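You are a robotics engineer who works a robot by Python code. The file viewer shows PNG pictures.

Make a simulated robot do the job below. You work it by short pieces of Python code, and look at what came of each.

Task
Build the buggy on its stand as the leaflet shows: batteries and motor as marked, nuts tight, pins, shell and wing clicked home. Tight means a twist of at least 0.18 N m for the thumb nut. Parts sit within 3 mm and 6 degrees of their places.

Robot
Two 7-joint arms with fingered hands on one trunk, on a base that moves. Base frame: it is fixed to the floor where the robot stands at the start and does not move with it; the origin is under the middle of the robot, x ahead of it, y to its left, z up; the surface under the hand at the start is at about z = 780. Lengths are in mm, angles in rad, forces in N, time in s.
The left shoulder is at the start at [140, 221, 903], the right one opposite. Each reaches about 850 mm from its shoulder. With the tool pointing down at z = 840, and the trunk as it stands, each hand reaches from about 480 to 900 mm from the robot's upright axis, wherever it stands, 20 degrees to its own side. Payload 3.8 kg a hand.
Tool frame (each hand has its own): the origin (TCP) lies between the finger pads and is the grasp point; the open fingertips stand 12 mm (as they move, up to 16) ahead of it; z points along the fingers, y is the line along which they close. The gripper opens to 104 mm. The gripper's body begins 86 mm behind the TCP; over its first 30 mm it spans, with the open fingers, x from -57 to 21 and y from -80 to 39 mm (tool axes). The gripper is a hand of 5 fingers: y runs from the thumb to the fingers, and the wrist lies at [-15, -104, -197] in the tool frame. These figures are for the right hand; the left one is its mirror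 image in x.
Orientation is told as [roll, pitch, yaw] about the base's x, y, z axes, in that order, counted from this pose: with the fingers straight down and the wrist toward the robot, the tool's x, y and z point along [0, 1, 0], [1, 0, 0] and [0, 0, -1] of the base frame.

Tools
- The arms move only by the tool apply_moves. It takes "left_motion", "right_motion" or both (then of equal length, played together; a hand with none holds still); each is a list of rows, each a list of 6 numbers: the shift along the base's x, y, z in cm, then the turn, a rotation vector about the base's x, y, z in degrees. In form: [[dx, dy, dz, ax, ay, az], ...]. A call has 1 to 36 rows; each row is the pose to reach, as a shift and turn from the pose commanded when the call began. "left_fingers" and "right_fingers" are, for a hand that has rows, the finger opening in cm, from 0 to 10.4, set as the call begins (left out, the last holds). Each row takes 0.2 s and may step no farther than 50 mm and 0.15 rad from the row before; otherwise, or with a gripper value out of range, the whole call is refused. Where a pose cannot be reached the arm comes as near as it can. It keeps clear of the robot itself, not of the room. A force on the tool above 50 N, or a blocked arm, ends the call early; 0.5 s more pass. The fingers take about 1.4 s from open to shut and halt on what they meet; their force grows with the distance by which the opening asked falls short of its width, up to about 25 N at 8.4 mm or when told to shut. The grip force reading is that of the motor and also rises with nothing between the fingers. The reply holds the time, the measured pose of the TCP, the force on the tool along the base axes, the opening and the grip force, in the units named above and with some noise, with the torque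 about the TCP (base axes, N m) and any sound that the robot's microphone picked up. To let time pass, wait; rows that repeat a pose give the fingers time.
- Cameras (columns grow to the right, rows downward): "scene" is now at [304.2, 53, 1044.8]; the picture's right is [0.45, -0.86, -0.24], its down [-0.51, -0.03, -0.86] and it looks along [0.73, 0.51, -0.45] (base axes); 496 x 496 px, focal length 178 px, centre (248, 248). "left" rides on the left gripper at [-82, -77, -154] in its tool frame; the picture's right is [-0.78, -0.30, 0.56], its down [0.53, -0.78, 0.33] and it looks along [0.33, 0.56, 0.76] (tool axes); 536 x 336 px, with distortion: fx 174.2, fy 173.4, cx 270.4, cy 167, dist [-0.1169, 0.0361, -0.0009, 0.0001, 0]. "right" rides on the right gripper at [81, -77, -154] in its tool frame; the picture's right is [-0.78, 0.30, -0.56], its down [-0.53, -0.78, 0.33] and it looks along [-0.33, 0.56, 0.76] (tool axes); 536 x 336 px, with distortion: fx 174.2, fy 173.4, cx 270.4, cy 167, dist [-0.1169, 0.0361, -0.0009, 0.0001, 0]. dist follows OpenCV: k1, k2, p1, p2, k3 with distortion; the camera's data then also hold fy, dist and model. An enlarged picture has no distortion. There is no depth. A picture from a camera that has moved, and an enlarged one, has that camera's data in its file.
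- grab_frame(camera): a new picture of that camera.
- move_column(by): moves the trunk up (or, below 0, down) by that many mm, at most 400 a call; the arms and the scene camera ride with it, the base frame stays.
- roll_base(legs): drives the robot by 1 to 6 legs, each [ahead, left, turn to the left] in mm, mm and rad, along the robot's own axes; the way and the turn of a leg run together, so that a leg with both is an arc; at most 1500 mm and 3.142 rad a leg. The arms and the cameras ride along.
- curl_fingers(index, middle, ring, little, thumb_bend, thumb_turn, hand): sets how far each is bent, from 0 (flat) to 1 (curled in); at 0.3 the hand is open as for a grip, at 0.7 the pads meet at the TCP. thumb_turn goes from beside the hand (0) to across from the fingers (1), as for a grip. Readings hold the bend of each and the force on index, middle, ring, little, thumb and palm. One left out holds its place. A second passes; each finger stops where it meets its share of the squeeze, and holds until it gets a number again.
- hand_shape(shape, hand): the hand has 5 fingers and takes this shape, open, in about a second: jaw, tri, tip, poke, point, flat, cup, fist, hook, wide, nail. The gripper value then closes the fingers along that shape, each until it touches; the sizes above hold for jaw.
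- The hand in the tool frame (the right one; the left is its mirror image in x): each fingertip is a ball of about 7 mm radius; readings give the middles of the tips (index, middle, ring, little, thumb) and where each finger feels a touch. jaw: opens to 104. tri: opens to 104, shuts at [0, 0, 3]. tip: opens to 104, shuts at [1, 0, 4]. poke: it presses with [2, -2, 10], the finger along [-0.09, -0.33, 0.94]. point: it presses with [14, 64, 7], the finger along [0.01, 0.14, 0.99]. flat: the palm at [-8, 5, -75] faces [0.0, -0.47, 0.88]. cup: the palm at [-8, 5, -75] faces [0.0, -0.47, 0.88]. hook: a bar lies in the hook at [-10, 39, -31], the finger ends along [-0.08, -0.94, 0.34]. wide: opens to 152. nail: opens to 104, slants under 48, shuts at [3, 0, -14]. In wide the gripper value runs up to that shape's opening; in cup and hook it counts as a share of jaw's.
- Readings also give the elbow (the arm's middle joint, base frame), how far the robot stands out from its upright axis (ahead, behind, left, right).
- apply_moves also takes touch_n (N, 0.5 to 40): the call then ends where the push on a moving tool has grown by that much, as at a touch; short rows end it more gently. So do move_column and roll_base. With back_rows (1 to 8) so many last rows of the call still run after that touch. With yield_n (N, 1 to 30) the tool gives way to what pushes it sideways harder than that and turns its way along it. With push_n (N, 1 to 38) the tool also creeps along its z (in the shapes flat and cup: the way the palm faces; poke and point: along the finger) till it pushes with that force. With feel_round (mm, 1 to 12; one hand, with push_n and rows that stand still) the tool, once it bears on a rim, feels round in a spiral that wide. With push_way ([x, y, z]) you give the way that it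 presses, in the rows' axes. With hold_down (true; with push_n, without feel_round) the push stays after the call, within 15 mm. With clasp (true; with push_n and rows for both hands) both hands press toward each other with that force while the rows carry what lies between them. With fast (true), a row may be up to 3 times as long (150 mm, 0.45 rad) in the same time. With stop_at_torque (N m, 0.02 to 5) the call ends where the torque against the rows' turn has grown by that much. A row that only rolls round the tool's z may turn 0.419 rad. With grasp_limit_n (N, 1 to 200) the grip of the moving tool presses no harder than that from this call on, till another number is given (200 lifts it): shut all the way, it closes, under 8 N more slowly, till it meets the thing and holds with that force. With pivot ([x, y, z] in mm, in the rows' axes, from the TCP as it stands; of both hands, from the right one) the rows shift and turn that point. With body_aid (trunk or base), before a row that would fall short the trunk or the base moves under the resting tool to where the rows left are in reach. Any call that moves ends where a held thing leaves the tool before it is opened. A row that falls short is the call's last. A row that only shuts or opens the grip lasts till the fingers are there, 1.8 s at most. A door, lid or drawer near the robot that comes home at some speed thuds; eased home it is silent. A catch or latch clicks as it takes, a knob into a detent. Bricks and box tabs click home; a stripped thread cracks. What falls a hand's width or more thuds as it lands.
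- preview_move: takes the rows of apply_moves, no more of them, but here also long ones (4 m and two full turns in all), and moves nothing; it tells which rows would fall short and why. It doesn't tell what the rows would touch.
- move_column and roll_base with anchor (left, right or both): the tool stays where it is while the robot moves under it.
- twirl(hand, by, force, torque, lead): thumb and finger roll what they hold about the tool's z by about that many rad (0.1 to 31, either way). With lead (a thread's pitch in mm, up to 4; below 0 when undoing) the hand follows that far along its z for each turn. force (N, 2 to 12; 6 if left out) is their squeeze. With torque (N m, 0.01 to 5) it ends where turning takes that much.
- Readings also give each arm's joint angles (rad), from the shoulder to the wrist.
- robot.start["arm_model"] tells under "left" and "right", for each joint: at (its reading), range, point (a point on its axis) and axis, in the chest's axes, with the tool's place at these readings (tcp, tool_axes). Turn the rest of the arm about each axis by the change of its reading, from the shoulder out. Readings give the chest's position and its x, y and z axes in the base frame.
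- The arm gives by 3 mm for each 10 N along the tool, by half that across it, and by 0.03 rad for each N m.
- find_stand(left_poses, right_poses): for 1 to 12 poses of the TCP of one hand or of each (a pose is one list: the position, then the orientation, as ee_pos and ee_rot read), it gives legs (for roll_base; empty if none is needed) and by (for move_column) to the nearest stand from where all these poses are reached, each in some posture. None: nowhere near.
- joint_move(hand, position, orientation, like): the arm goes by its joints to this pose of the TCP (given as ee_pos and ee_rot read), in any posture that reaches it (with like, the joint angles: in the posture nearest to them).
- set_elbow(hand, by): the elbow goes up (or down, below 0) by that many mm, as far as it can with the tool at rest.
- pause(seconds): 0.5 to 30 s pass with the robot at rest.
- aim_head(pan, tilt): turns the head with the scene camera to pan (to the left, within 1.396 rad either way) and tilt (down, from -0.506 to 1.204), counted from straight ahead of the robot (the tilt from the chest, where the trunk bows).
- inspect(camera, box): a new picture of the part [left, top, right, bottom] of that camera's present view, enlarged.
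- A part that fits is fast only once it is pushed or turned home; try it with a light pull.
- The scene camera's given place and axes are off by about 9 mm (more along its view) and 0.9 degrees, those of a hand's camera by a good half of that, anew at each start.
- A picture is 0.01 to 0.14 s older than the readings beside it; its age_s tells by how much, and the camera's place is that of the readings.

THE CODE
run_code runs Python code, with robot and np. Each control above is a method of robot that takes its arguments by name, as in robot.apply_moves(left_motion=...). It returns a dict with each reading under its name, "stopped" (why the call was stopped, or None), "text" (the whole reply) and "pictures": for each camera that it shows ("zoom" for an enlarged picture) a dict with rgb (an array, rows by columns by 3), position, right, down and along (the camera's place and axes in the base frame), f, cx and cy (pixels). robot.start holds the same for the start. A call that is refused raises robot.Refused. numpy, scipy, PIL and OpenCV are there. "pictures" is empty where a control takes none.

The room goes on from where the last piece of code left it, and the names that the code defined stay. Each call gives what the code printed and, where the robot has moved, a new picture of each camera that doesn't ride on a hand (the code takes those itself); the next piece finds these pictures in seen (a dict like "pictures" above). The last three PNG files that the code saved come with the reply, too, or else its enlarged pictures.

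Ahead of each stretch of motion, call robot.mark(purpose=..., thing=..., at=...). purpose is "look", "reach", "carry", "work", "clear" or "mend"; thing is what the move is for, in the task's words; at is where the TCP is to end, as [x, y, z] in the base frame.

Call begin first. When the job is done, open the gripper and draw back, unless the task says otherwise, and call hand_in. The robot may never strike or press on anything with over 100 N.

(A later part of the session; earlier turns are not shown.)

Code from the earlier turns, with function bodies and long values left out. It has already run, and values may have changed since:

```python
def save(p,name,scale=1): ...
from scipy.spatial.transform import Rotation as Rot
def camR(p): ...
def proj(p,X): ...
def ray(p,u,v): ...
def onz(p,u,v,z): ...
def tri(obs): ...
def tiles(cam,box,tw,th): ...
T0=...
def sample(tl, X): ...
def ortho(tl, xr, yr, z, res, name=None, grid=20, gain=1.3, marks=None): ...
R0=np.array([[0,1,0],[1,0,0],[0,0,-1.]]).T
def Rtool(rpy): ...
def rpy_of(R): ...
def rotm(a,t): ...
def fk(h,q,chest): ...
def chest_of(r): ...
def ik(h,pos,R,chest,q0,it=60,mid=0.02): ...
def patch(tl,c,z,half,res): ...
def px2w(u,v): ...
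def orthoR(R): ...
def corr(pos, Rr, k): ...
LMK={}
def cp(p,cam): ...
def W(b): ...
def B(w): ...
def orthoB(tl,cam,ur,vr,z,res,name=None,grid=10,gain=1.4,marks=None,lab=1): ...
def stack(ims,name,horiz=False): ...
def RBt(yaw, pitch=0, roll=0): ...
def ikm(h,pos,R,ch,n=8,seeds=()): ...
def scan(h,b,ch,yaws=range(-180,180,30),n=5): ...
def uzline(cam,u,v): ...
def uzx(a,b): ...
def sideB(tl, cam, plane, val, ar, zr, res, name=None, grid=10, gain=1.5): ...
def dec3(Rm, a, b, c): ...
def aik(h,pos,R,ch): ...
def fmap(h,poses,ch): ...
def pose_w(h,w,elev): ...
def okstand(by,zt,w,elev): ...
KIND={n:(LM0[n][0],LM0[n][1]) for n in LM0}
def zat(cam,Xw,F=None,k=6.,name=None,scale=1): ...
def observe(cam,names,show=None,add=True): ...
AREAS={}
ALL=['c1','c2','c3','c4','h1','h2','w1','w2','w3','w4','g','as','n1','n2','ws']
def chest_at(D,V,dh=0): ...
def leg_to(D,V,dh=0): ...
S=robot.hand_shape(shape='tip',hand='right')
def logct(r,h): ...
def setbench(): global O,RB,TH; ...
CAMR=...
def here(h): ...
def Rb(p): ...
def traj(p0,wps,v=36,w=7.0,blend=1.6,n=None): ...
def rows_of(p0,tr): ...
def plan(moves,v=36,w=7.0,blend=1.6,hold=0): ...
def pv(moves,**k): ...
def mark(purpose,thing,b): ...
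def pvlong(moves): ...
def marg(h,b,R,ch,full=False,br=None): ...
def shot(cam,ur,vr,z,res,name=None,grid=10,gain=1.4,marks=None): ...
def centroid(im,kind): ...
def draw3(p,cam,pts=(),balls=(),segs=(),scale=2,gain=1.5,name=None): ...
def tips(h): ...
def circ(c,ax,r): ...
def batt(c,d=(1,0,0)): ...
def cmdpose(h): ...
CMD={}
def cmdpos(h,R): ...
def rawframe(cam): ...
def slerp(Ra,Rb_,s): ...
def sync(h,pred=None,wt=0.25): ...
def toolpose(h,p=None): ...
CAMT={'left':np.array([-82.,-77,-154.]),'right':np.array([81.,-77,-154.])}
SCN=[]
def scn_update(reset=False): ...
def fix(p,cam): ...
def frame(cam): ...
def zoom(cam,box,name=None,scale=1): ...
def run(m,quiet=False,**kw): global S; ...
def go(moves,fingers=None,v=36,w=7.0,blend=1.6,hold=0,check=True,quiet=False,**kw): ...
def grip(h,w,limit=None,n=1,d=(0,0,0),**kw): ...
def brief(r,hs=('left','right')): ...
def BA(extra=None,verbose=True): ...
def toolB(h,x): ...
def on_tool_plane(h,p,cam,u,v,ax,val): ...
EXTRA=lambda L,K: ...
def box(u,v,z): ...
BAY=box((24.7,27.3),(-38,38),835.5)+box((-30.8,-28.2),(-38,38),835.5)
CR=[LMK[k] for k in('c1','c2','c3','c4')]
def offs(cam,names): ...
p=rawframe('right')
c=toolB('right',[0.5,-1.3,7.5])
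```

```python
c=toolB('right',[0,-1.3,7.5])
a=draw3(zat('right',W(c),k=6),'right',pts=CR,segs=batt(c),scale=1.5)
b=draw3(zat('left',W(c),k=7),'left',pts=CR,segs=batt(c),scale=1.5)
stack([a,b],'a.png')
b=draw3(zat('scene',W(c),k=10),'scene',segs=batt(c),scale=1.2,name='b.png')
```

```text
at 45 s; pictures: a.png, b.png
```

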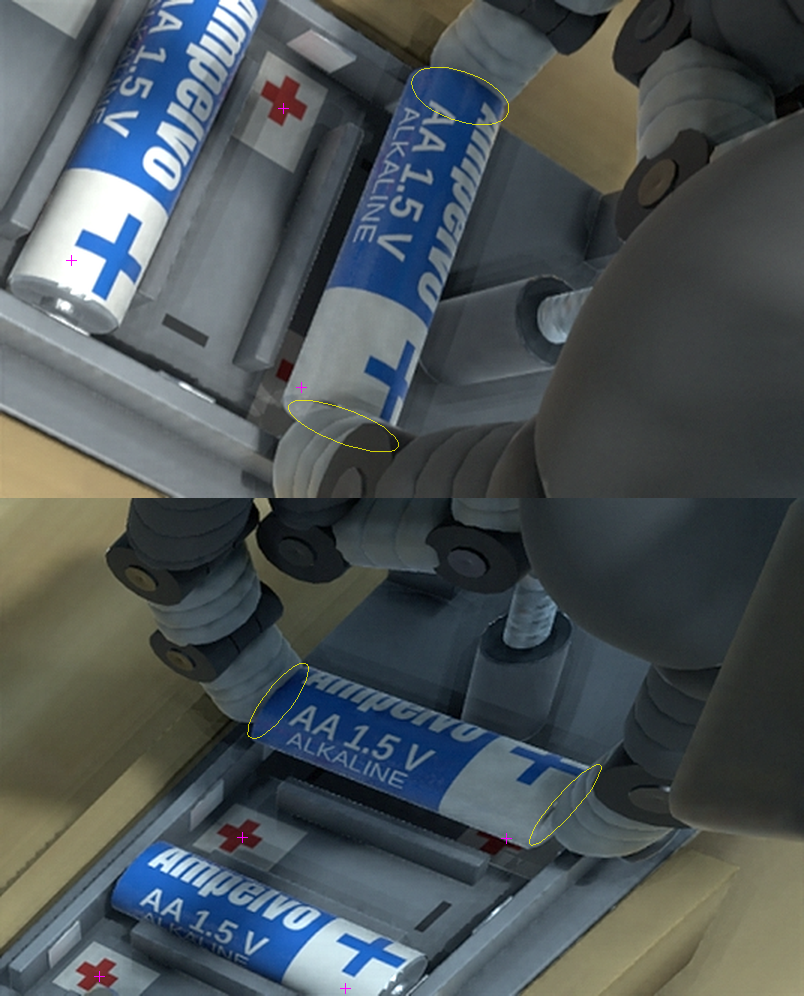

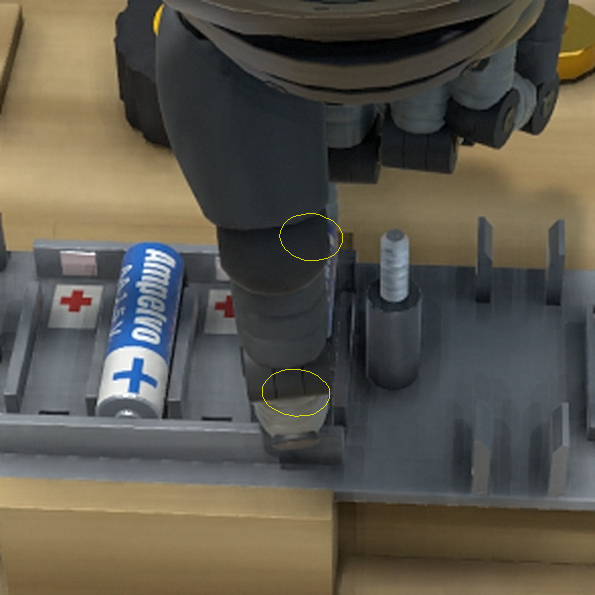

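```python
mark('carry','battery',[1,-27,845])
go({'right':[[0.7,-27.3,848.6,0,0,0],[0.7,-27.3,841,0,0,0]]},v=1.5,blend=0.5,touch_n=2.5)
c=toolB('right',[0,-1.3,7.5]);print(c)
b=draw3(zat('left',W(c),k=7),'left',pts=CR,segs=batt(c),scale=1.5,name='a.png')
```

```text
t 46.7 stopped=stopped in row 7 (right hand): the force on the tool changed by as much as was asked; the commanded pose now lies on the row's line, as far along as the tool got
 right B[0.3, -26.4, 845.2] F[0.2, -0.4, 1.3] T[0.0, -0.08, 0.0] w43.7 g7.8 ff[9.3, 0.0, 0.0, 0.0, 7.6] q[2.3, 0.3, -2.0, 1.8, -1.9, 1.1, -1.5]
 right_touch: [[0.5, 24.1, 4.5], -, -, -, [0.6, -28.4, 4.5]] | stopped in row 7 (right hand): the force on the tool changed by as much as was asked; the commanded pose now lies on the row's line, as far along as the tool got
  cmd right [0.7, -27.4, 845.0, 0.0, 0.0, 0.0] tips [0.0, 27.2, 3.4] [-0.4, -33.6, 2.2]
[ -0.63439786 -27.3572387  837.53307797]
at 47 s; pictures: scene, a.png
```

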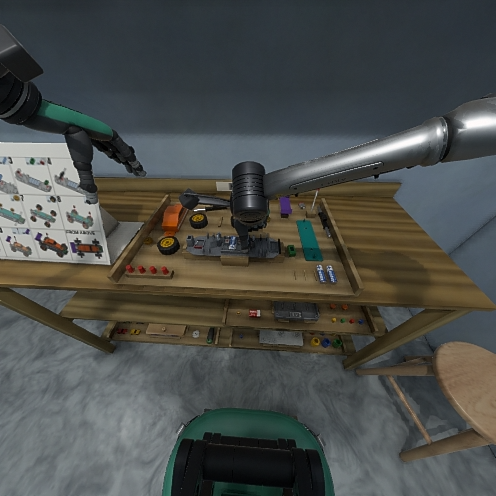

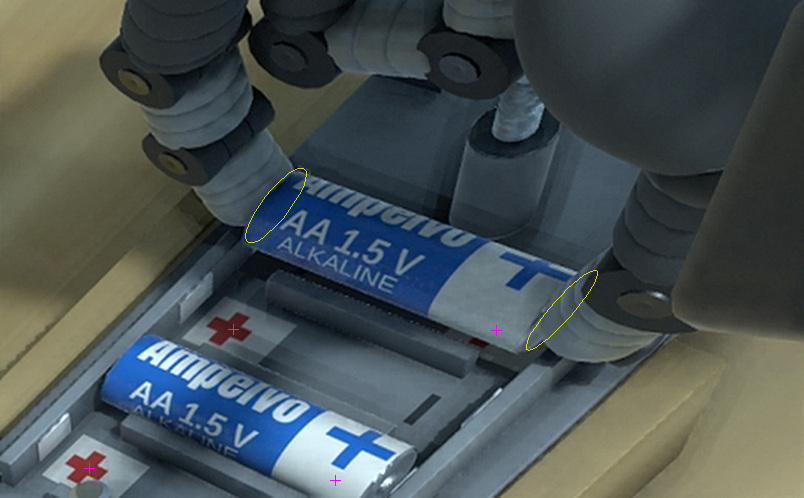

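```python
mark('clear','battery',[1,-27,870])
grip('right',56,d=(0,0,0.5),quiet=True)
a=draw3(zat('right',W([-2,-18,835]),k=4.5),'right',segs=batt([-1.8,-27,832.7]),scale=1.2)
mark('reach','battery',[-67,-220,807])
go({'right':[[0.7,-27.4,888,0,0,0],[-50,-180,885,0,0,0],[-66.6,-220.3,845,0,0,0],[-66.6,-220.3,818,0,0,0]]},fingers={'right':62})
segs=sum([batt([-67.3,v,799.5]) for v in(-220.3,-245.8)],[])+[circ(B(LMK['h2']),[0,0,1],3.5)]
b=draw3(zat('right',W([-60,-220,803]),k=4),'right',balls=[(x,7) for x in tips('right')],segs=segs,scale=1.2);stack([a,b],'a.png',True)
```

```text
t 50.7 stopped=None
 right B[-65.9, -220.5, 817.9] F[0.3, 0.6, 1.2] T[-0.01, -0.01, 0.0] w62.2 g0.1 ff[0.1, 0.0, 0.0, 0.0, 0.0] q[2.3, 1.1, -2.2, 2.3, -2.2, 1.1, -1.7]
  cmd right [-66.5, -220.3, 818.1, 0.0, 0.0, 0.1] tips [-0.3, 37.7, 4.0] [-0.7, -38.3, 2.9]
at 51 s; pictures: scene, a.png
```

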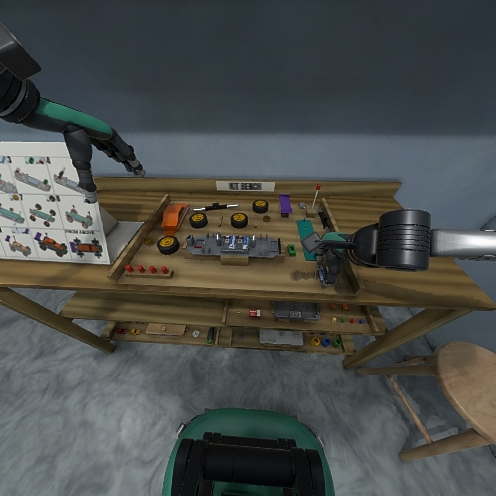

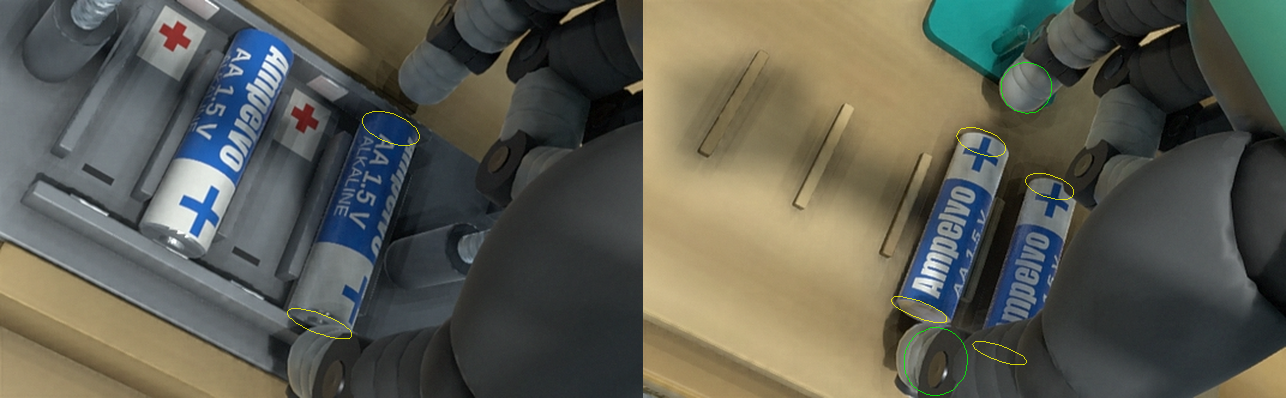

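```python
go({'right':[[-67.0,-221.0,807.0,0,0,0]]},v=8,blend=1,quiet=True)
grip('right',0,limit=8,n=2)
assert S['right_finger forces'][4]>3
mark('carry','battery',[-2,-9,845])
go({'right':[[-67,-221,840,0,0,0],[-45,-170,890,0,0,0],[-1.5,-15,895,0,0,0],[-1.5,-9,856,0,0,0]]})
def touchc(h):
    T=S[h+'_touch'];return T
print(S['right_touch'])
c=toolB('right',[0,-0.5,7.5]);print(c)
a=draw3(zat('right',W(c-[0,-5,8]),k=5),'right',pts=CR,segs=batt(c)+BAY,scale=1.5)
b=draw3(zat('left',W(c-[0,-5,8]),k=7),'left',pts=CR,segs=batt(c)+BAY,scale=1.5)
stack([a,b],'a.png')
```

```text
t 53.2 stopped=None
 right B[-67.7, -221.6, 807.3] F[-0.3, -0.5, 0.5] T[-0.01, 0.0, 0.0] w45.4 g8.0 ff[8.0, 0.0, 0.1, 0.1, 7.9] q[2.3, 1.1, -2.2, 2.3, -2.3, 1.1, -1.7]
 left_mean force: [-0.04, -0.03, 0.1] | right_mean force: [0.37, 0.24, -0.1] | right_touch: [[0.3, 24.4, 4.1], -, -, -, [0.0, -27.1, 3.0]]
  cmd right [-67.1, -221.0, 807.1, 0.1, 0.0, 0.1] tips [-0.6, 27.7, 3.6] [0.6, -32.4, 3.1]
t 55.8 stopped=None
 right B[-1.2, -7.1, 855.9] F[-0.4, -1.1, -1.5] T[0.01, -0.04, 0.01] w44.6 g7.8 ff[7.9, 0.0, 0.0, 0.0, 7.8] q[2.2, 0.3, -1.9, 1.8, -2.0, 1.2, -1.5]
 right_touch: [[-0.1, 23.5, 4.3], -, -, -, [-0.1, -27.3, 3.0]]
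  cmd right [-1.5, -9.1, 856.0, -0.0, -0.0, -0.1] tips [-0.6, 27.7, 3.6] [0.6, -32.4, 3.1]
[[-0.1, 23.5, 4.3], None, None, None, [-0.1, -27.3, 3.0]]
[ -1.98200295  -9.1133715  848.48145569]
at 56 s; pictures: scene, a.png
```

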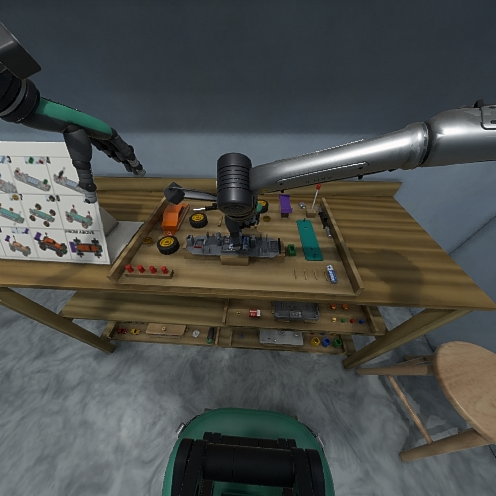

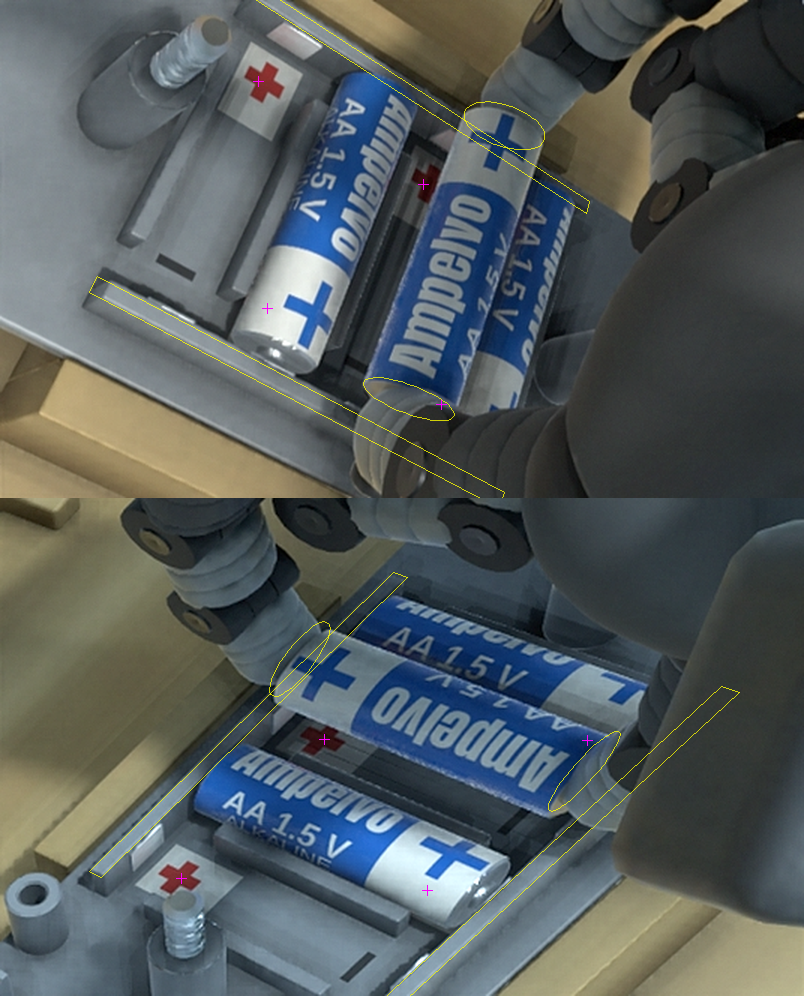

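```python
go({'right':[[-0.7,-9.7,851.5,0,0,0],[-0.7,-9.7,841,0,0,0]]},v=3,blend=0.5,touch_n=2.5)
assert here('right')[2]<846.8
mark('clear','battery',[-1,-9,870])
grip('right',56,d=(0,0,0.5),quiet=True)
a=draw3(zat('right',W([-2,-9,835]),k=4.5),'right',segs=batt([-1.8,-9,832.7]),scale=1.2)
mark('reach','battery',[-67,-246,807])
go({'right':[[-0.7,-9.7,890,0,0,0],[-50,-200,885,0,0,0],[-67,-246.4,845,0,0,0],[-67,-246.4,818,0,0,0]]},fingers={'right':62})
segs=sum([batt([-67.3,v,799.5]) for v in(-245.8,)],[])
b=draw3(zat('right',W([-60,-246,803]),k=4),'right',balls=[(x,7) for x in tips('right')],segs=segs,scale=1.2);stack([a,b],'a.png',True)
```

```text
t 57.6 stopped=stopped in row 6 (right hand): the force on the tool changed by as much as was asked; the commanded pose now lies on the row's line, as far along as the tool got
 right B[-0.3, -9.2, 845.8] F[-0.1, 0.1, 0.2] T[0.02, -0.04, 0.0] w44.6 g7.6 ff[8.7, 0.0, 0.0, 0.1, 7.9] q[2.2, 0.3, -1.9, 1.8, -2.0, 1.2, -1.5]
 right_touch: [[0.2, 24.3, 3.2], -, -, -, [0.0, -27.1, 2.5]] | stopped in row 6 (right hand): the force on the tool changed by as much as was asked; the commanded pose now lies on the row's line, as far along as the tool got
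  cmd right [-0.6, -9.8, 845.0, 0.0, -0.0, -0.1] tips [-0.6, 27.7, 3.6] [0.6, -32.4, 3.1]
t 61.8 stopped=None
 right B[-65.3, -247.3, 818.0] F[0.0, -1.0, 0.1] T[0.04, 0.0, 0.03] w62.3 g0.0 ff[0.1, 0.1, 0.0, 0.1, 0.0] q[2.3, 1.2, -2.1, 2.4, -2.2, 1.1, -1.8]
  cmd right [-67.0, -246.4, 818.1, -0.1, 0.0, 0.0] tips [0.3, 37.4, 4.5] [-0.2, -38.5, 2.7]
at 62 s; pictures: scene, a.png
```

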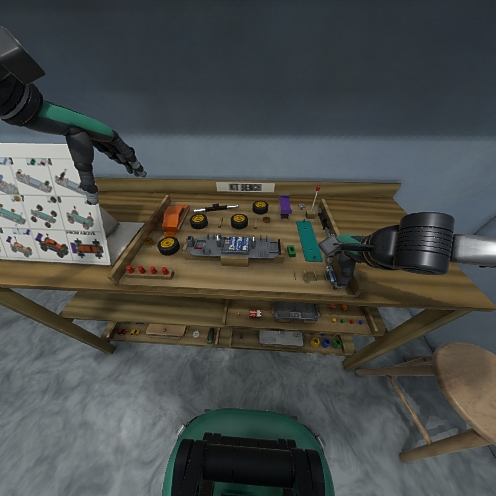

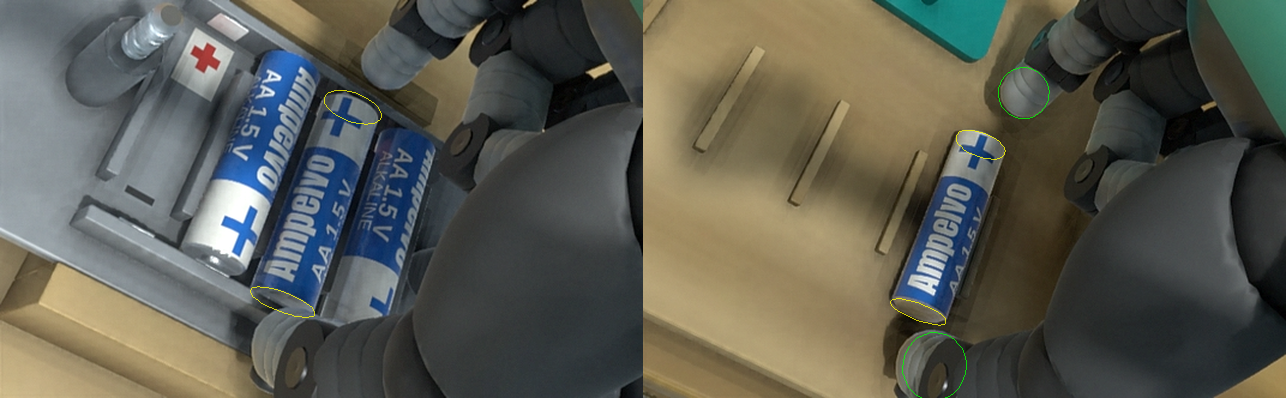

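```python
go({'right':[[-67.0,-246.0,807.0,0,0,0]]},v=8,blend=1,quiet=True)
grip('right',0,limit=8,n=2,quiet=True)
assert S['right_finger forces'][4]>3
mark('carry','battery',[-1,27,845])
go({'right':[[-67,-246,840,0,0,0],[-45,-190,890,0,0,0],[-0.7,20,897,0,0,0],[-0.7,26.6,856,0,0,0]]})
c=toolB('right',[0,-1.2,7.5]);print(c)
a=draw3(zat('right',W(c-[0,0,8]),k=5),'right',pts=CR,segs=batt(c)+BAY,scale=1.5,name='a.png')
```

```text
t 67.6 stopped=None
 right B[-0.2, 26.3, 856.2] F[-0.1, 0.4, -0.3] T[0.01, 0.02, -0.05] w44.6 g7.8 ff[7.1, 0.0, 0.1, 0.0, 7.2] q[2.2, 0.2, -1.9, 1.7, -1.9, 1.2, -1.5]
 right_touch: [[0.0, 23.9, 5.2], -, -, -, [0.6, -26.1, 2.6]]
  cmd right [-0.7, 26.6, 856.0, 0.1, 0.0, 0.0] tips [0.2, 28.2, 4.0] [0.1, -31.9, 3.4]
[ -1.89353014  26.61252289 848.48716823]
at 68 s; pictures: scene, a.png
```

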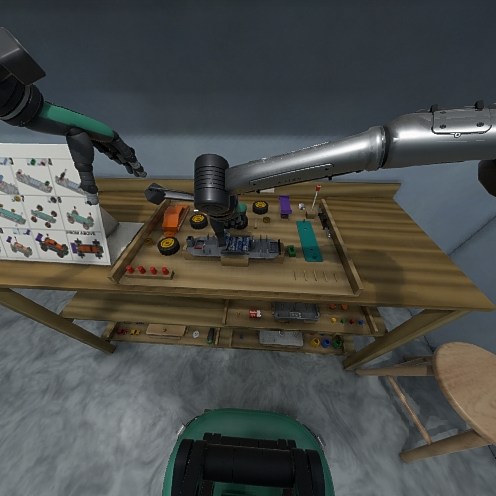

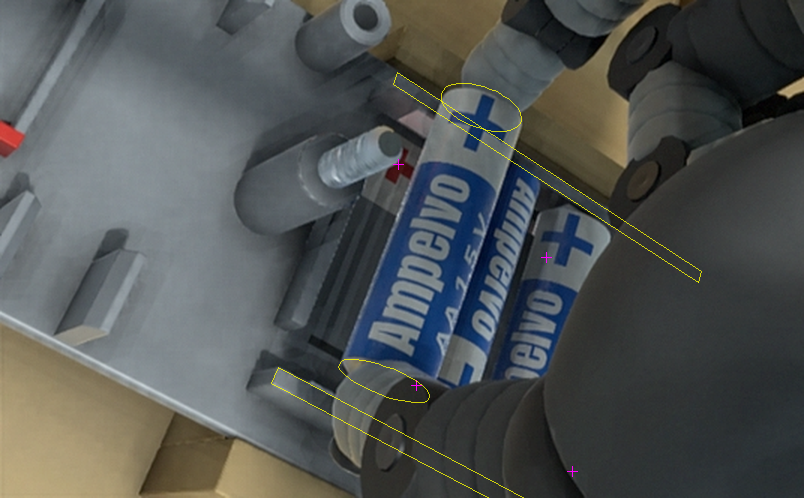

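```python
go({'right':[[-0.9,26.7,851.5,0,0,0],[-0.9,26.7,841,0,0,0]]},v=3,blend=0.5,touch_n=2.5)
assert here('right')[2]<846.8
mark('clear','battery',[-1,27,870])
grip('right',56,d=(0,0,0.5),quiet=True)
a=draw3(zat('right',W([-2,15,835]),k=4.5),'right',segs=batt([-1.8,27,832.7]),scale=1.2,name='a.png')
stack([shot('scene',[-30,40],[-175,-80],808.3,6),orthoB(T0['right'],'right',[-30,40],[-175,-80],808.3,6)],'b.png',True)
stack([shot('scene',[-30,40],[-125,-60],829.5,6),orthoB(T0['right'],'right',[-30,40],[-125,-60],829.5,6),orthoB(T0['left'],'left',[-30,40],[-125,-60],829.5,6)],'c.png',True)
```

```text
t 69.4 stopped=stopped in row 6 (right hand): the force on the tool changed by as much as was asked; the commanded pose now lies on the row's line, as far along as the tool got
 right B[0.4, 26.7, 844.6] F[-0.4, 0.5, -0.1] T[-0.04, 0.01, -0.02] w45.2 g8.4 ff[7.6, 0.0, 0.0, 0.0, 7.5] q[2.2, 0.2, -1.9, 1.7, -2.0, 1.2, -1.5]
 right_touch: [[0.2, 24.1, 5.1], -, -, -, [0.2, -25.9, 3.3]] | stopped in row 6 (right hand): the force on the tool changed by as much as was asked; the commanded pose now lies on the row's line, as far along as the tool got
  cmd right [-0.8, 26.6, 844.7, 0.1, 0.0, 0.0] tips [0.2, 28.2, 4.0] [0.1, -31.9, 3.4]
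at 71 s; pictures: scene, a.png, b.png, c.png
```

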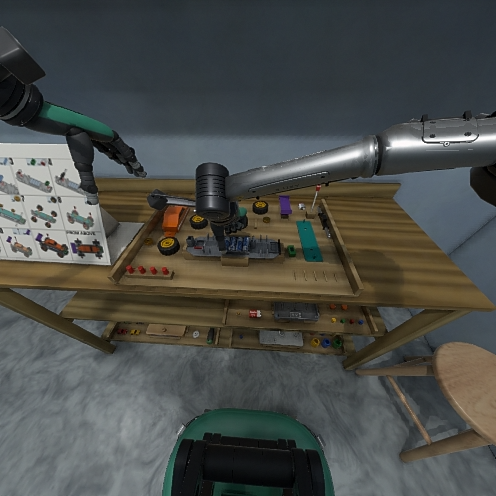

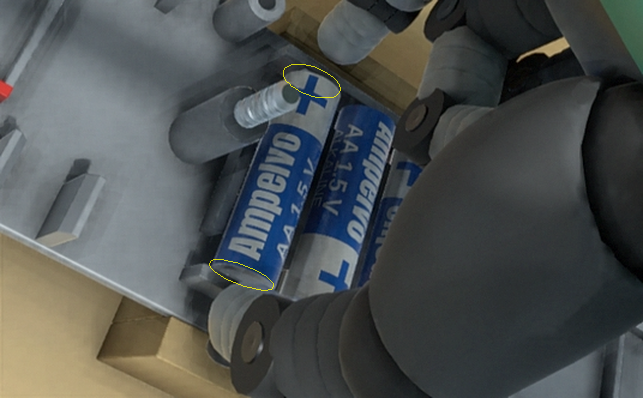

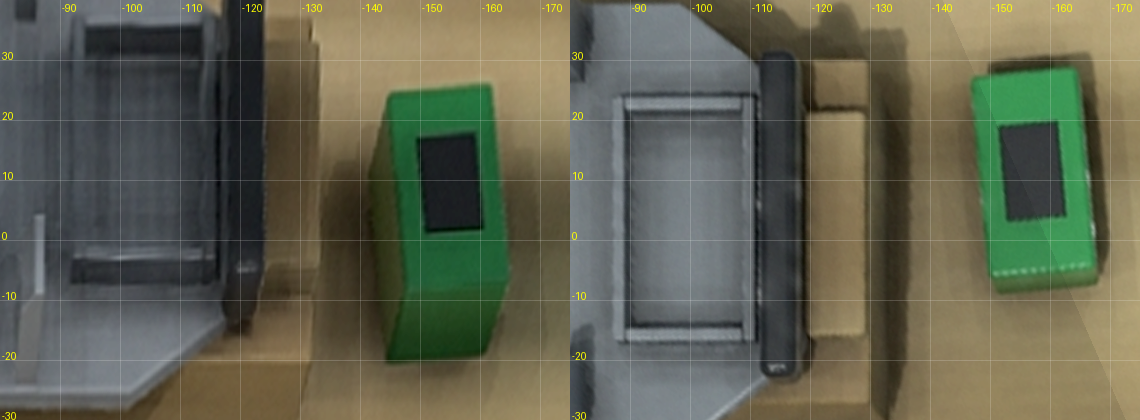

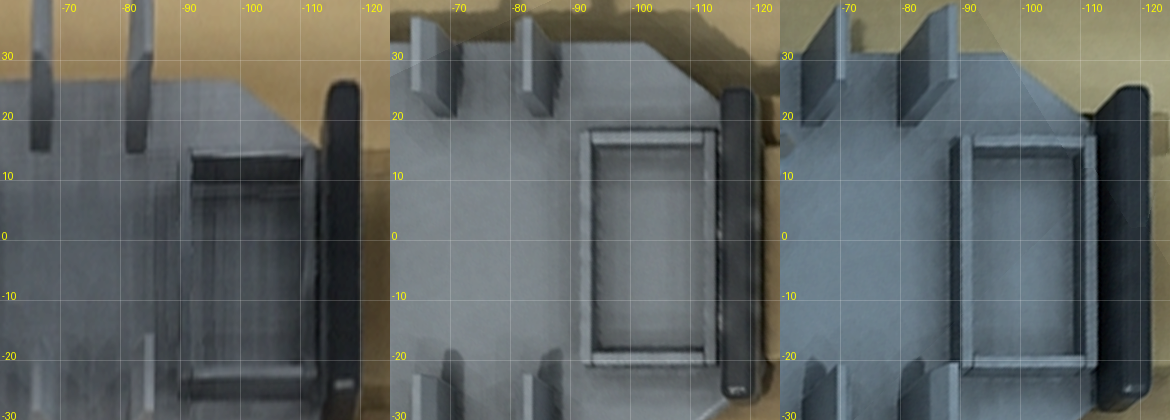

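```python
Vw=BA(EXTRA,verbose=0);setbench()
def applyv(p,v):
    q=dict(p);pos,R=corr(np.array(p['position'],float),orthoR(camR(p)),v/np.array([1,1,1,500,500,500]));q['position']=pos;q['right'],q['down'],q['along']=R;return q
T0c={c:[applyv(p,Vw[(c,0)]) for p in T0[c]] for c in T0}
def cuboid(c,size,yaw,top=False):
    c=np.array(c,float);Rz=Rot.from_euler('z',yaw,degrees=True).as_matrix();a,b,h=np.array(size)/2
    q=np.array([[-a,-b],[a,-b],[a,b],[-a,b],[-a,-b]]);f=lambda z:W(c+np.c_[q,np.full(5,z)]@Rz.T)
    return [f(h)] if top else [f(h),f(-h)]
mark('reach','receiver',[11,-156,808])
go({'right':[[-0.8,26.6,892,0,0,0],[8,-120,885,0,0,4],[11.6,-155.8,850,0,0,5],[11.6,-155.8,824,0,0,5]]},fingers={'right':44})
a=draw3(zat('right',W([11,-156,808]),k=5),'right',balls=[(x,7) for x in tips('right')],segs=cuboid([11.2,-155.8,800.5],[32,17,15.6],5),scale=1.5,name='a.png')
stack([orthoB(T0c[c],c,[-30,40],[-125,-60],830,6) for c in T0c],'c.png',True)
```

```text
t 73.3 stopped=None
 right B[12.4, -157.1, 826.1] F[0.6, -0.1, 0.0] T[0.02, -0.01, 0.02] w44.6 g0.0 ff[0.0, 0.1, 0.0, 0.0, 0.1] q[2.2, 0.8, -2.1, 2.0, -2.1, 1.0, -1.8]
  cmd right [11.6, -155.9, 823.9, -0.0, 0.0, 5.0] tips [0.1, 28.3, 3.9] [0.4, -30.4, 2.6]
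at 73 s; pictures: scene, a.png, c.png
```

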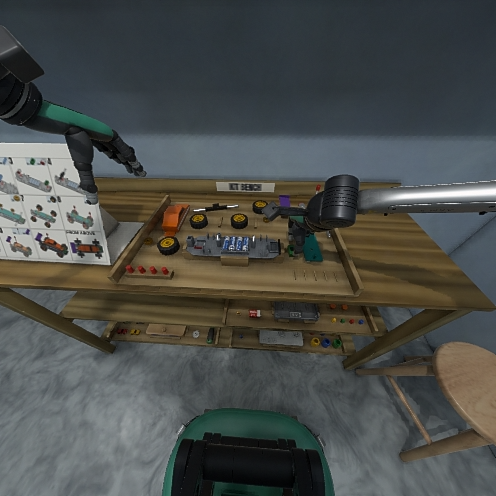

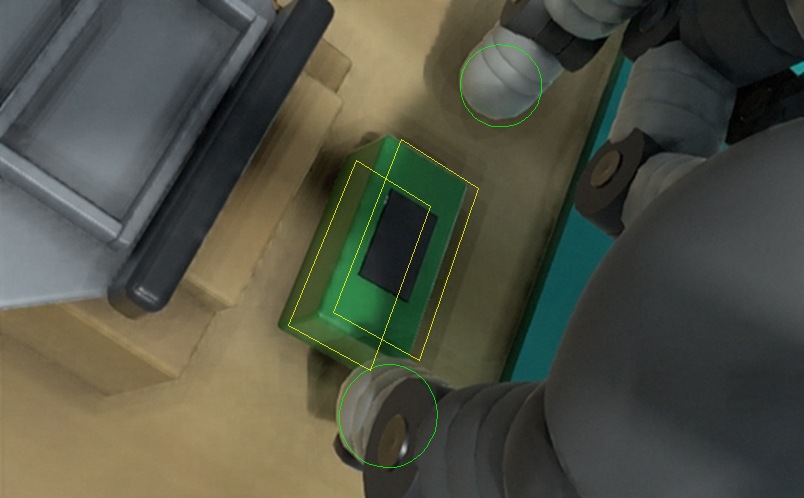

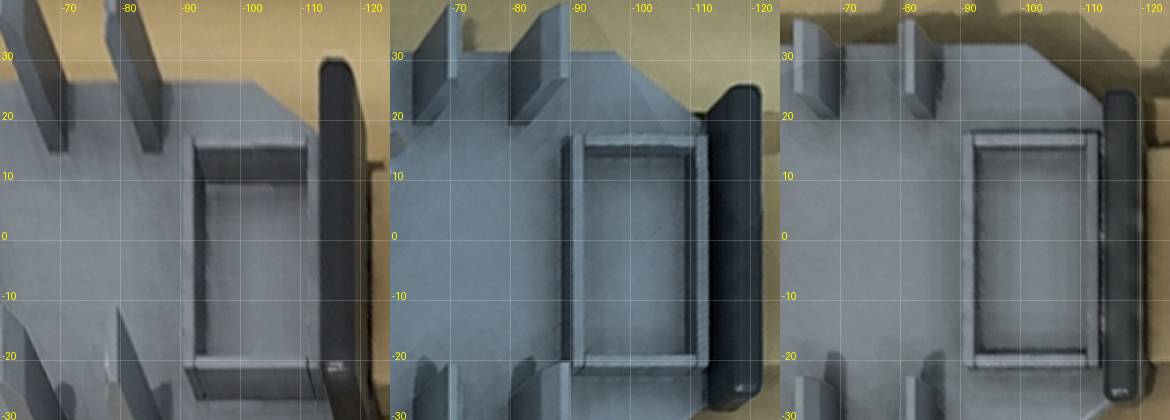

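```python
EST={}
def estimate(h):
    p=rawframe(h);t,R=CMD[h];Rc=orthoR(camR(p)).T@CAMR[h].T;Re=Rtool(S[h+'_ee_rot']);Rm=slerp(Rc,Re,.5)
    tm=(np.array(p['position'])-Rm@CAMT[h]+np.array(S[h+'_ee_pos']))/2
    w=0.6 if np.linalg.norm(tm-t)<3.5 and np.linalg.norm(S[h+'_ft_force'])<4 else 1.0
    EST[h]=(t+w*(tm-t),slerp(R,Rm,max(w,0.7)))
def fix(p,cam):
    q=dict(p)
    if cam=='scene': pos=np.mean([s[0] for s in SCN[-3:]],0);R=orthoR(np.mean([s[1] for s in SCN[-3:]],0))
    else: t,Rt=EST[cam];pos=t+Rt@CAMT[cam];R=(Rt@CAMR[cam]).T
    q['raw']=np.array(p['position']);q['position']=pos;q['right'],q['down'],q['along']=R;return q
def toolB(h,x): t,R=EST[h];return B(t+R@np.array(x,float))
def tips(h):
    t,R=EST[h];return [t+R@np.array(S[h+'_fingertips'][i]) for i in(0,4)]
def after(hs,preds=None,quiet=False,reset=False):
    for h in hs: sync(h,(preds or {}).get(h))
    for h in('left','right'): estimate(h)
    scn_update(reset)
    if not quiet:
        brief(S,hs)
        for h in hs: print('  cmd',h,here(h).round(1).tolist(),'est-cmd',((EST[h][0]-CMD[h][0])@RB).round(1).tolist(),'tips',S[h+'_fingertips'][0],S[h+'_fingertips'][4])
def run(m,quiet=False,**kw):
    global S
    S=robot.apply_moves(**m,**kw);hs=[h for h in('left','right') if h+'_motion' in m];pr={}
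    for h in hs:
        r=np.array(m[h+'_motion'][-1]);t,R=CMD[h];pr[h]=(t+r[:3]*10,Rot.from_rotvec(np.radians(r[3:])).as_matrix()@R)
    after(hs,pr,quiet)
    if quiet and S['stopped']: print('STOPPED',S['stopped'])
    return S
for h in('left','right'): estimate(h)
print((EST['right'][0]-CMD['right'][0])@RB)
go({'right':[[12.0,-154.9,808.0,0,0,5]]},v=8,blend=1,quiet=True)
grip('right',0,limit=8,n=2)
assert S['right_finger forces'][4]>3
mark('carry','receiver',[-1,-101.6,841])
go({'right':[[12,-155,850,0,0,5],[2,-115,864,0,0,1],[-0.7,-101.6,862,0,0,0],[-0.7,-101.6,851,0,0,0]]},v=25)
POCK=box((-19,15.6),(-110.9,-92.2),830)
c=toolB('right',[0,-1,7.5]);print(c)
a=draw3(zat('right',W(c-[0,0,6]),k=5.5),'right',segs=cuboid(c,[32,17,15.6],0)+POCK,scale=1.5,name='a.png')
b=draw3(zat('scene',W(c-[0,0,6]),k=10),'scene',segs=cuboid(c,[32,17,15.6],0)+POCK,scale=1.2,name='b.png')
```

```text
[ 0.49088763 -1.01037855  0.88502739]
t 76.0 stopped=None
 right B[12.8, -155.5, 807.2] F[0.4, -0.3, -0.3] T[0.02, -0.0, -0.02] w30.1 g7.7 ff[7.1, 0.0, 0.1, 0.1, 7.0] q[2.1, 0.7, -2.1, 2.0, -2.1, 1.0, -1.7]
 left_mean force: [-0.05, 0.16, -0.09] | right_mean force: [0.17, 0.13, -0.09] | right_touch: [[0.1, 17.2, 4.0], -, -, -, [-0.3, -17.3, 3.4]]
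  cmd right [12.0, -154.9, 807.9, -0.0, -0.1, 5.0] est-cmd [0.5, -0.3, -0.1] tips [-0.2, 21.7, 3.9] [0.0, -21.8, 2.7]
t 77.8 stopped=None
 right B[0.0, -102.0, 851.5] F[0.4, 0.2, -0.6] T[-0.0, 0.04, 0.01] w29.4 g7.9 ff[7.2, 0.0, 0.0, 0.0, 7.3] q[2.2, 0.6, -2.0, 2.0, -2.0, 1.2, -1.6]
 right_touch: [[0.1, 17.8, 3.8], -, -, -, [0.1, -16.5, 3.2]]
  cmd right [-0.7, -101.6, 851.0, 0.0, 0.0, 0.0] est-cmd [0.5, -0.4, 0.5] tips [-0.2, 21.7, 3.9] [0.0, -21.8, 2.7]
[  -1.17473231 -102.00432289  843.99488515]
at 78 s; pictures: scene, a.png, b.png
```

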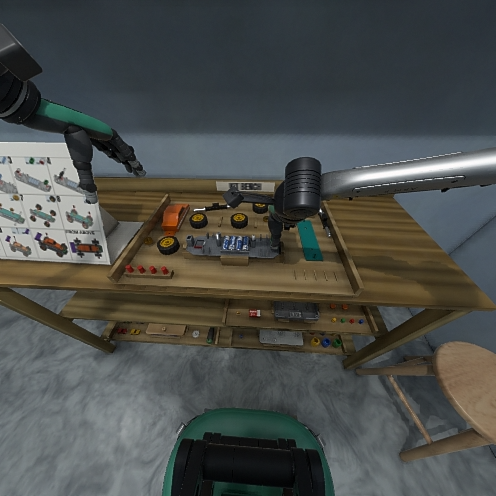

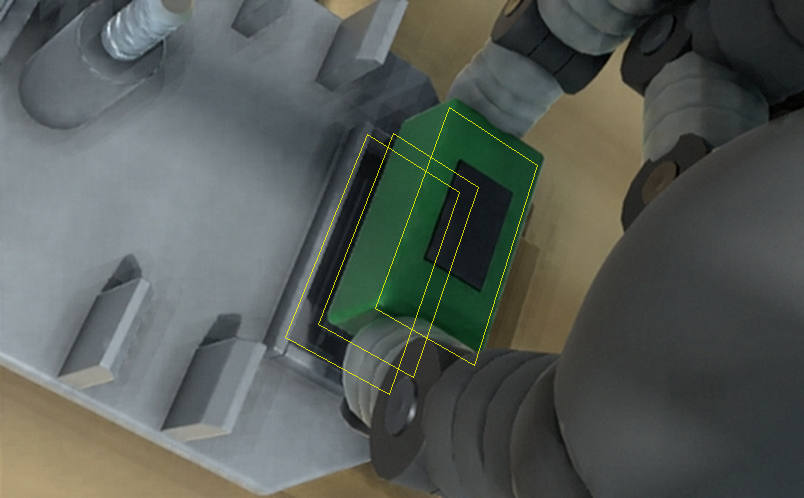

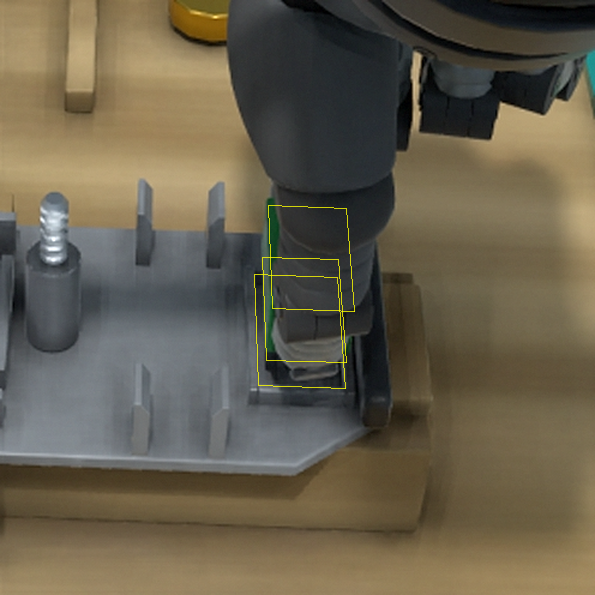

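```python
go({'right':[[-2.4,-101.0,847.5,0,0,0],[-2.4,-101.0,838,0,0,0]]},v=3,blend=0.5,touch_n=2.5)
c=toolB('right',[0,0.3,8.2]);print(c)
a=draw3(zat('right',W(c),k=6),'right',segs=cuboid(c,[32,17,14],0)+POCK,scale=1.5,name='a.png')
```

```text
t 79.3 stopped=stopped in row 5 (right hand): the force on the tool changed by as much as was asked; the commanded pose now lies on the row's line, as far along as the tool got
 right B[-0.8, -101.4, 843.8] F[0.2, -0.4, 0.4] T[-0.03, 0.02, 0.03] w29.5 g7.9 ff[7.6, 0.0, 0.0, 0.1, 7.7] q[2.2, 0.6, -2.0, 2.0, -2.0, 1.2, -1.6]
 right_touch: [[0.1, 16.8, 4.4], -, -, -, [-0.3, -16.9, 2.5]] | stopped in row 5 (right hand): the force on the tool changed by as much as was asked; the commanded pose now lies on the row's line, as far along as the tool got
  cmd right [-2.3, -101.0, 844.1, -0.0, 0.0, 0.0] est-cmd [0.6, -0.5, 0.2] tips [-0.2, 21.7, 3.9] [0.0, -21.8, 2.7]
[  -1.4819104  -101.46279967  836.07646538]
at 79 s; pictures: scene, a.png
```

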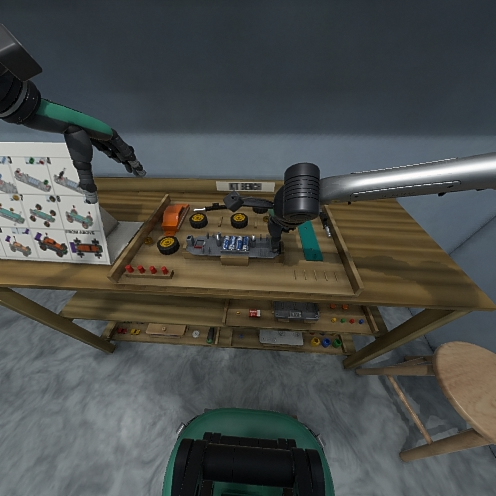

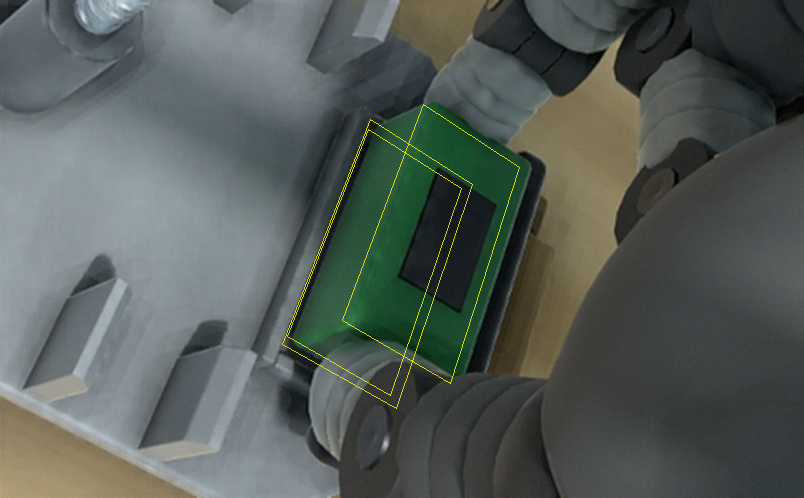

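```python
go({'right':[[-2.5,-100.0,844.6,0,0,0],[-2.5,-100.0,838,0,0,0]]},v=1.5,blend=0.5,touch_n=2.5)
c=toolB('right',[-1,0.3,8.2]);print(c)
a=draw3(zat('right',W(c),k=6),'right',segs=POCK,scale=1.5,name='a.png')
```

```text
t 81.2 stopped=stopped in row 6 (right hand): the force on the tool changed by as much as was asked; the commanded pose now lies on the row's line, as far along as the tool got
 right B[-2.0, -101.1, 840.1] F[-0.8, -0.8, 1.6] T[-0.02, 0.0, -0.03] w29.3 g8.5 ff[7.4, 0.0, 0.1, 0.0, 7.8] q[2.2, 0.6, -2.0, 2.0, -2.1, 1.2, -1.6]
 right_touch: [[-0.6, 17.7, 3.8], -, -, -, [-0.7, -16.9, 2.7]] | stopped in row 6 (right hand): the force on the tool changed by as much as was asked; the commanded pose now lies on the row's line, as far along as the tool got
  cmd right [-2.2, -100.2, 839.3, 0.0, 0.0, 0.0] est-cmd [0.5, -0.6, 0.2] tips [-0.2, 21.7, 3.9] [0.2, -22.4, 3.3]
[  -1.48930115 -101.83744558  831.27841719]
at 81 s; pictures: scene, a.png
```

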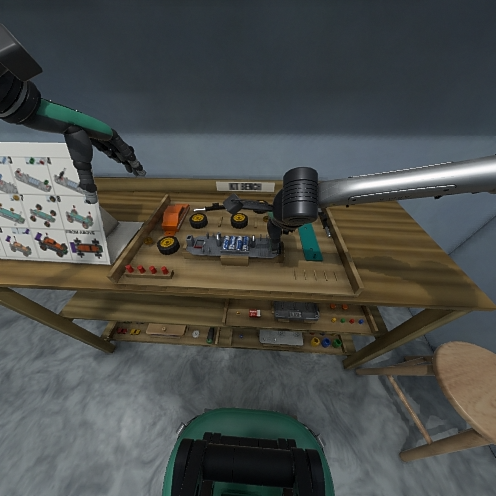

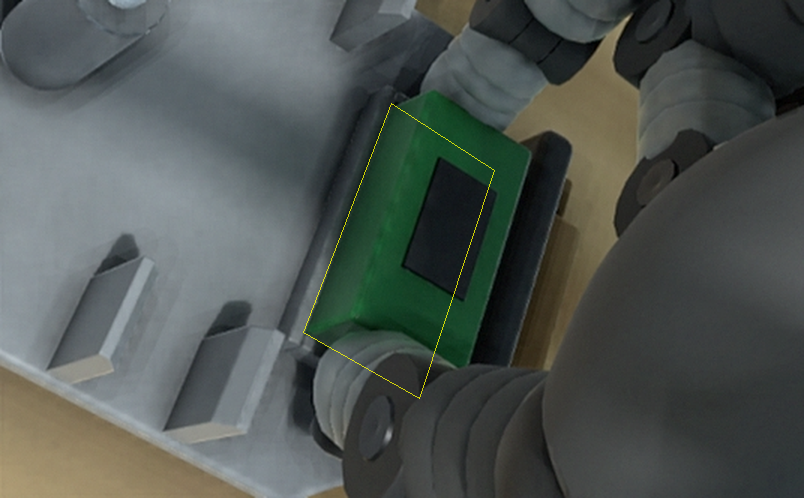

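```python
mark('clear','receiver',[-2,-100,880])
grip('right',40,d=(0,0,1),quiet=True)
stack([orthoB(T0c[c],c,[170,265],[-265,-190],807.5,5.3) for c in('left','right','scene')],'a.png',True)
stack([sideB(T0c['scene'],'scene','u',190,[-290,-110],[785,925],3.3),sideB(T0c['left'],'left','v',-238,[130,290],[785,925],3.3)],'b.png',True)
stack([orthoB(T0c[c],c,[-30,30],[70,140],831.5,6) for c in('left','scene')]+[shot('left',[-30,30],[70,140],831.5,6)],'c.png',True)
```

```text
at 82 s; pictures: scene, a.png, b.png, c.png
```

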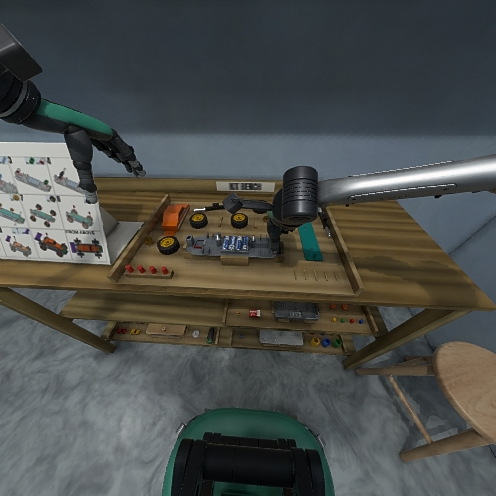

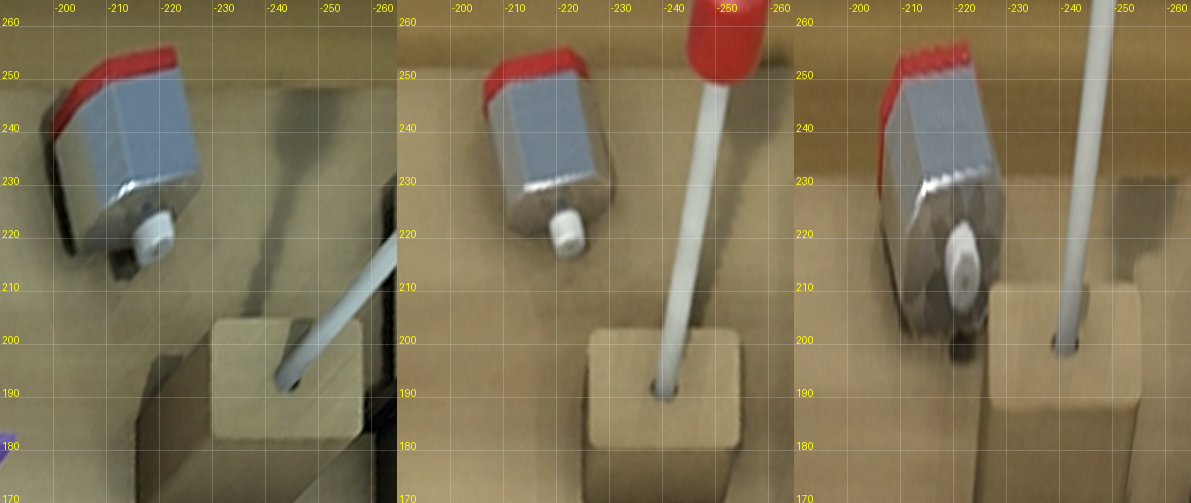

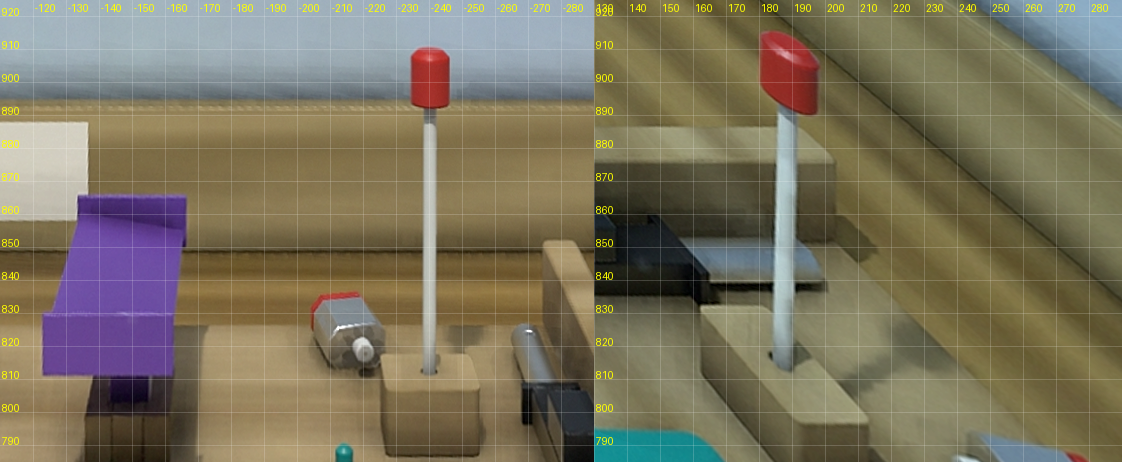

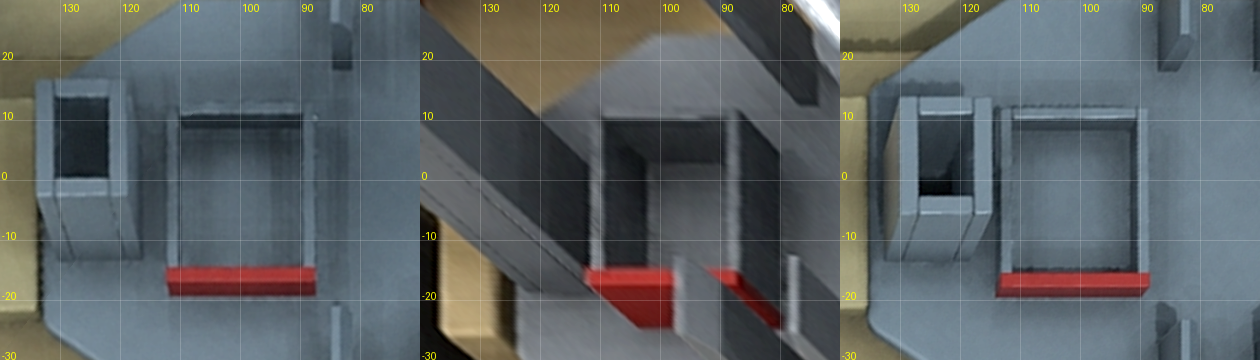

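```python
MOT=np.array([242.9,-217.4,800.2]);MY=9.5;md=np.array([np.cos(np.radians(MY)),np.sin(np.radians(MY)),0])
def pose_for(pt_b,tool_pt,roll,pitch,yaw):
    R=Rot.from_euler('xyz',[roll,pitch,yaw],degrees=True).as_matrix()@R0
    return np.r_[np.array(pt_b,float)-R@np.array(tool_pt,float),roll,pitch,yaw]
def xfer(h,pose,segs):
    t,R=EST[h];Rg=Rb(pose);tg=W(pose[:3]);return [((np.array(s)-tg)@Rg)@R.T+t for s in segs]
ANT=[W([[187.5,-239.5,812],[187.5,-239.5,911]]),circ([187.5,-239.5,911],[0,0,1],6),circ([187.5,-239.5,893],[0,0,1],6)]+box((176.5,199),(-253.5,-225.5),812)
WING=box((160,256),(-163,-125),844)
ims=[]
for cam,k in(('scene',2.6),('left',3.2)):
    p=zat(cam,EST['right'][0]+[-30,0,50],k=k);row=[]
    for roll in(0,-20,-35):
        g=pose_for(MOT-5*md+[0,0,1],[0,-0.5,3.5],roll,0,MY)
        I=draw3(p,cam,segs=xfer('right',g,ANT+WING),scale=420/p['rgb'].shape[1],gain=1.8);row.append(I)
    ims.append(stack(row,'a.png',True))
stack(ims,'a.png');
```

```text
at 82 s; pictures: a.png
```

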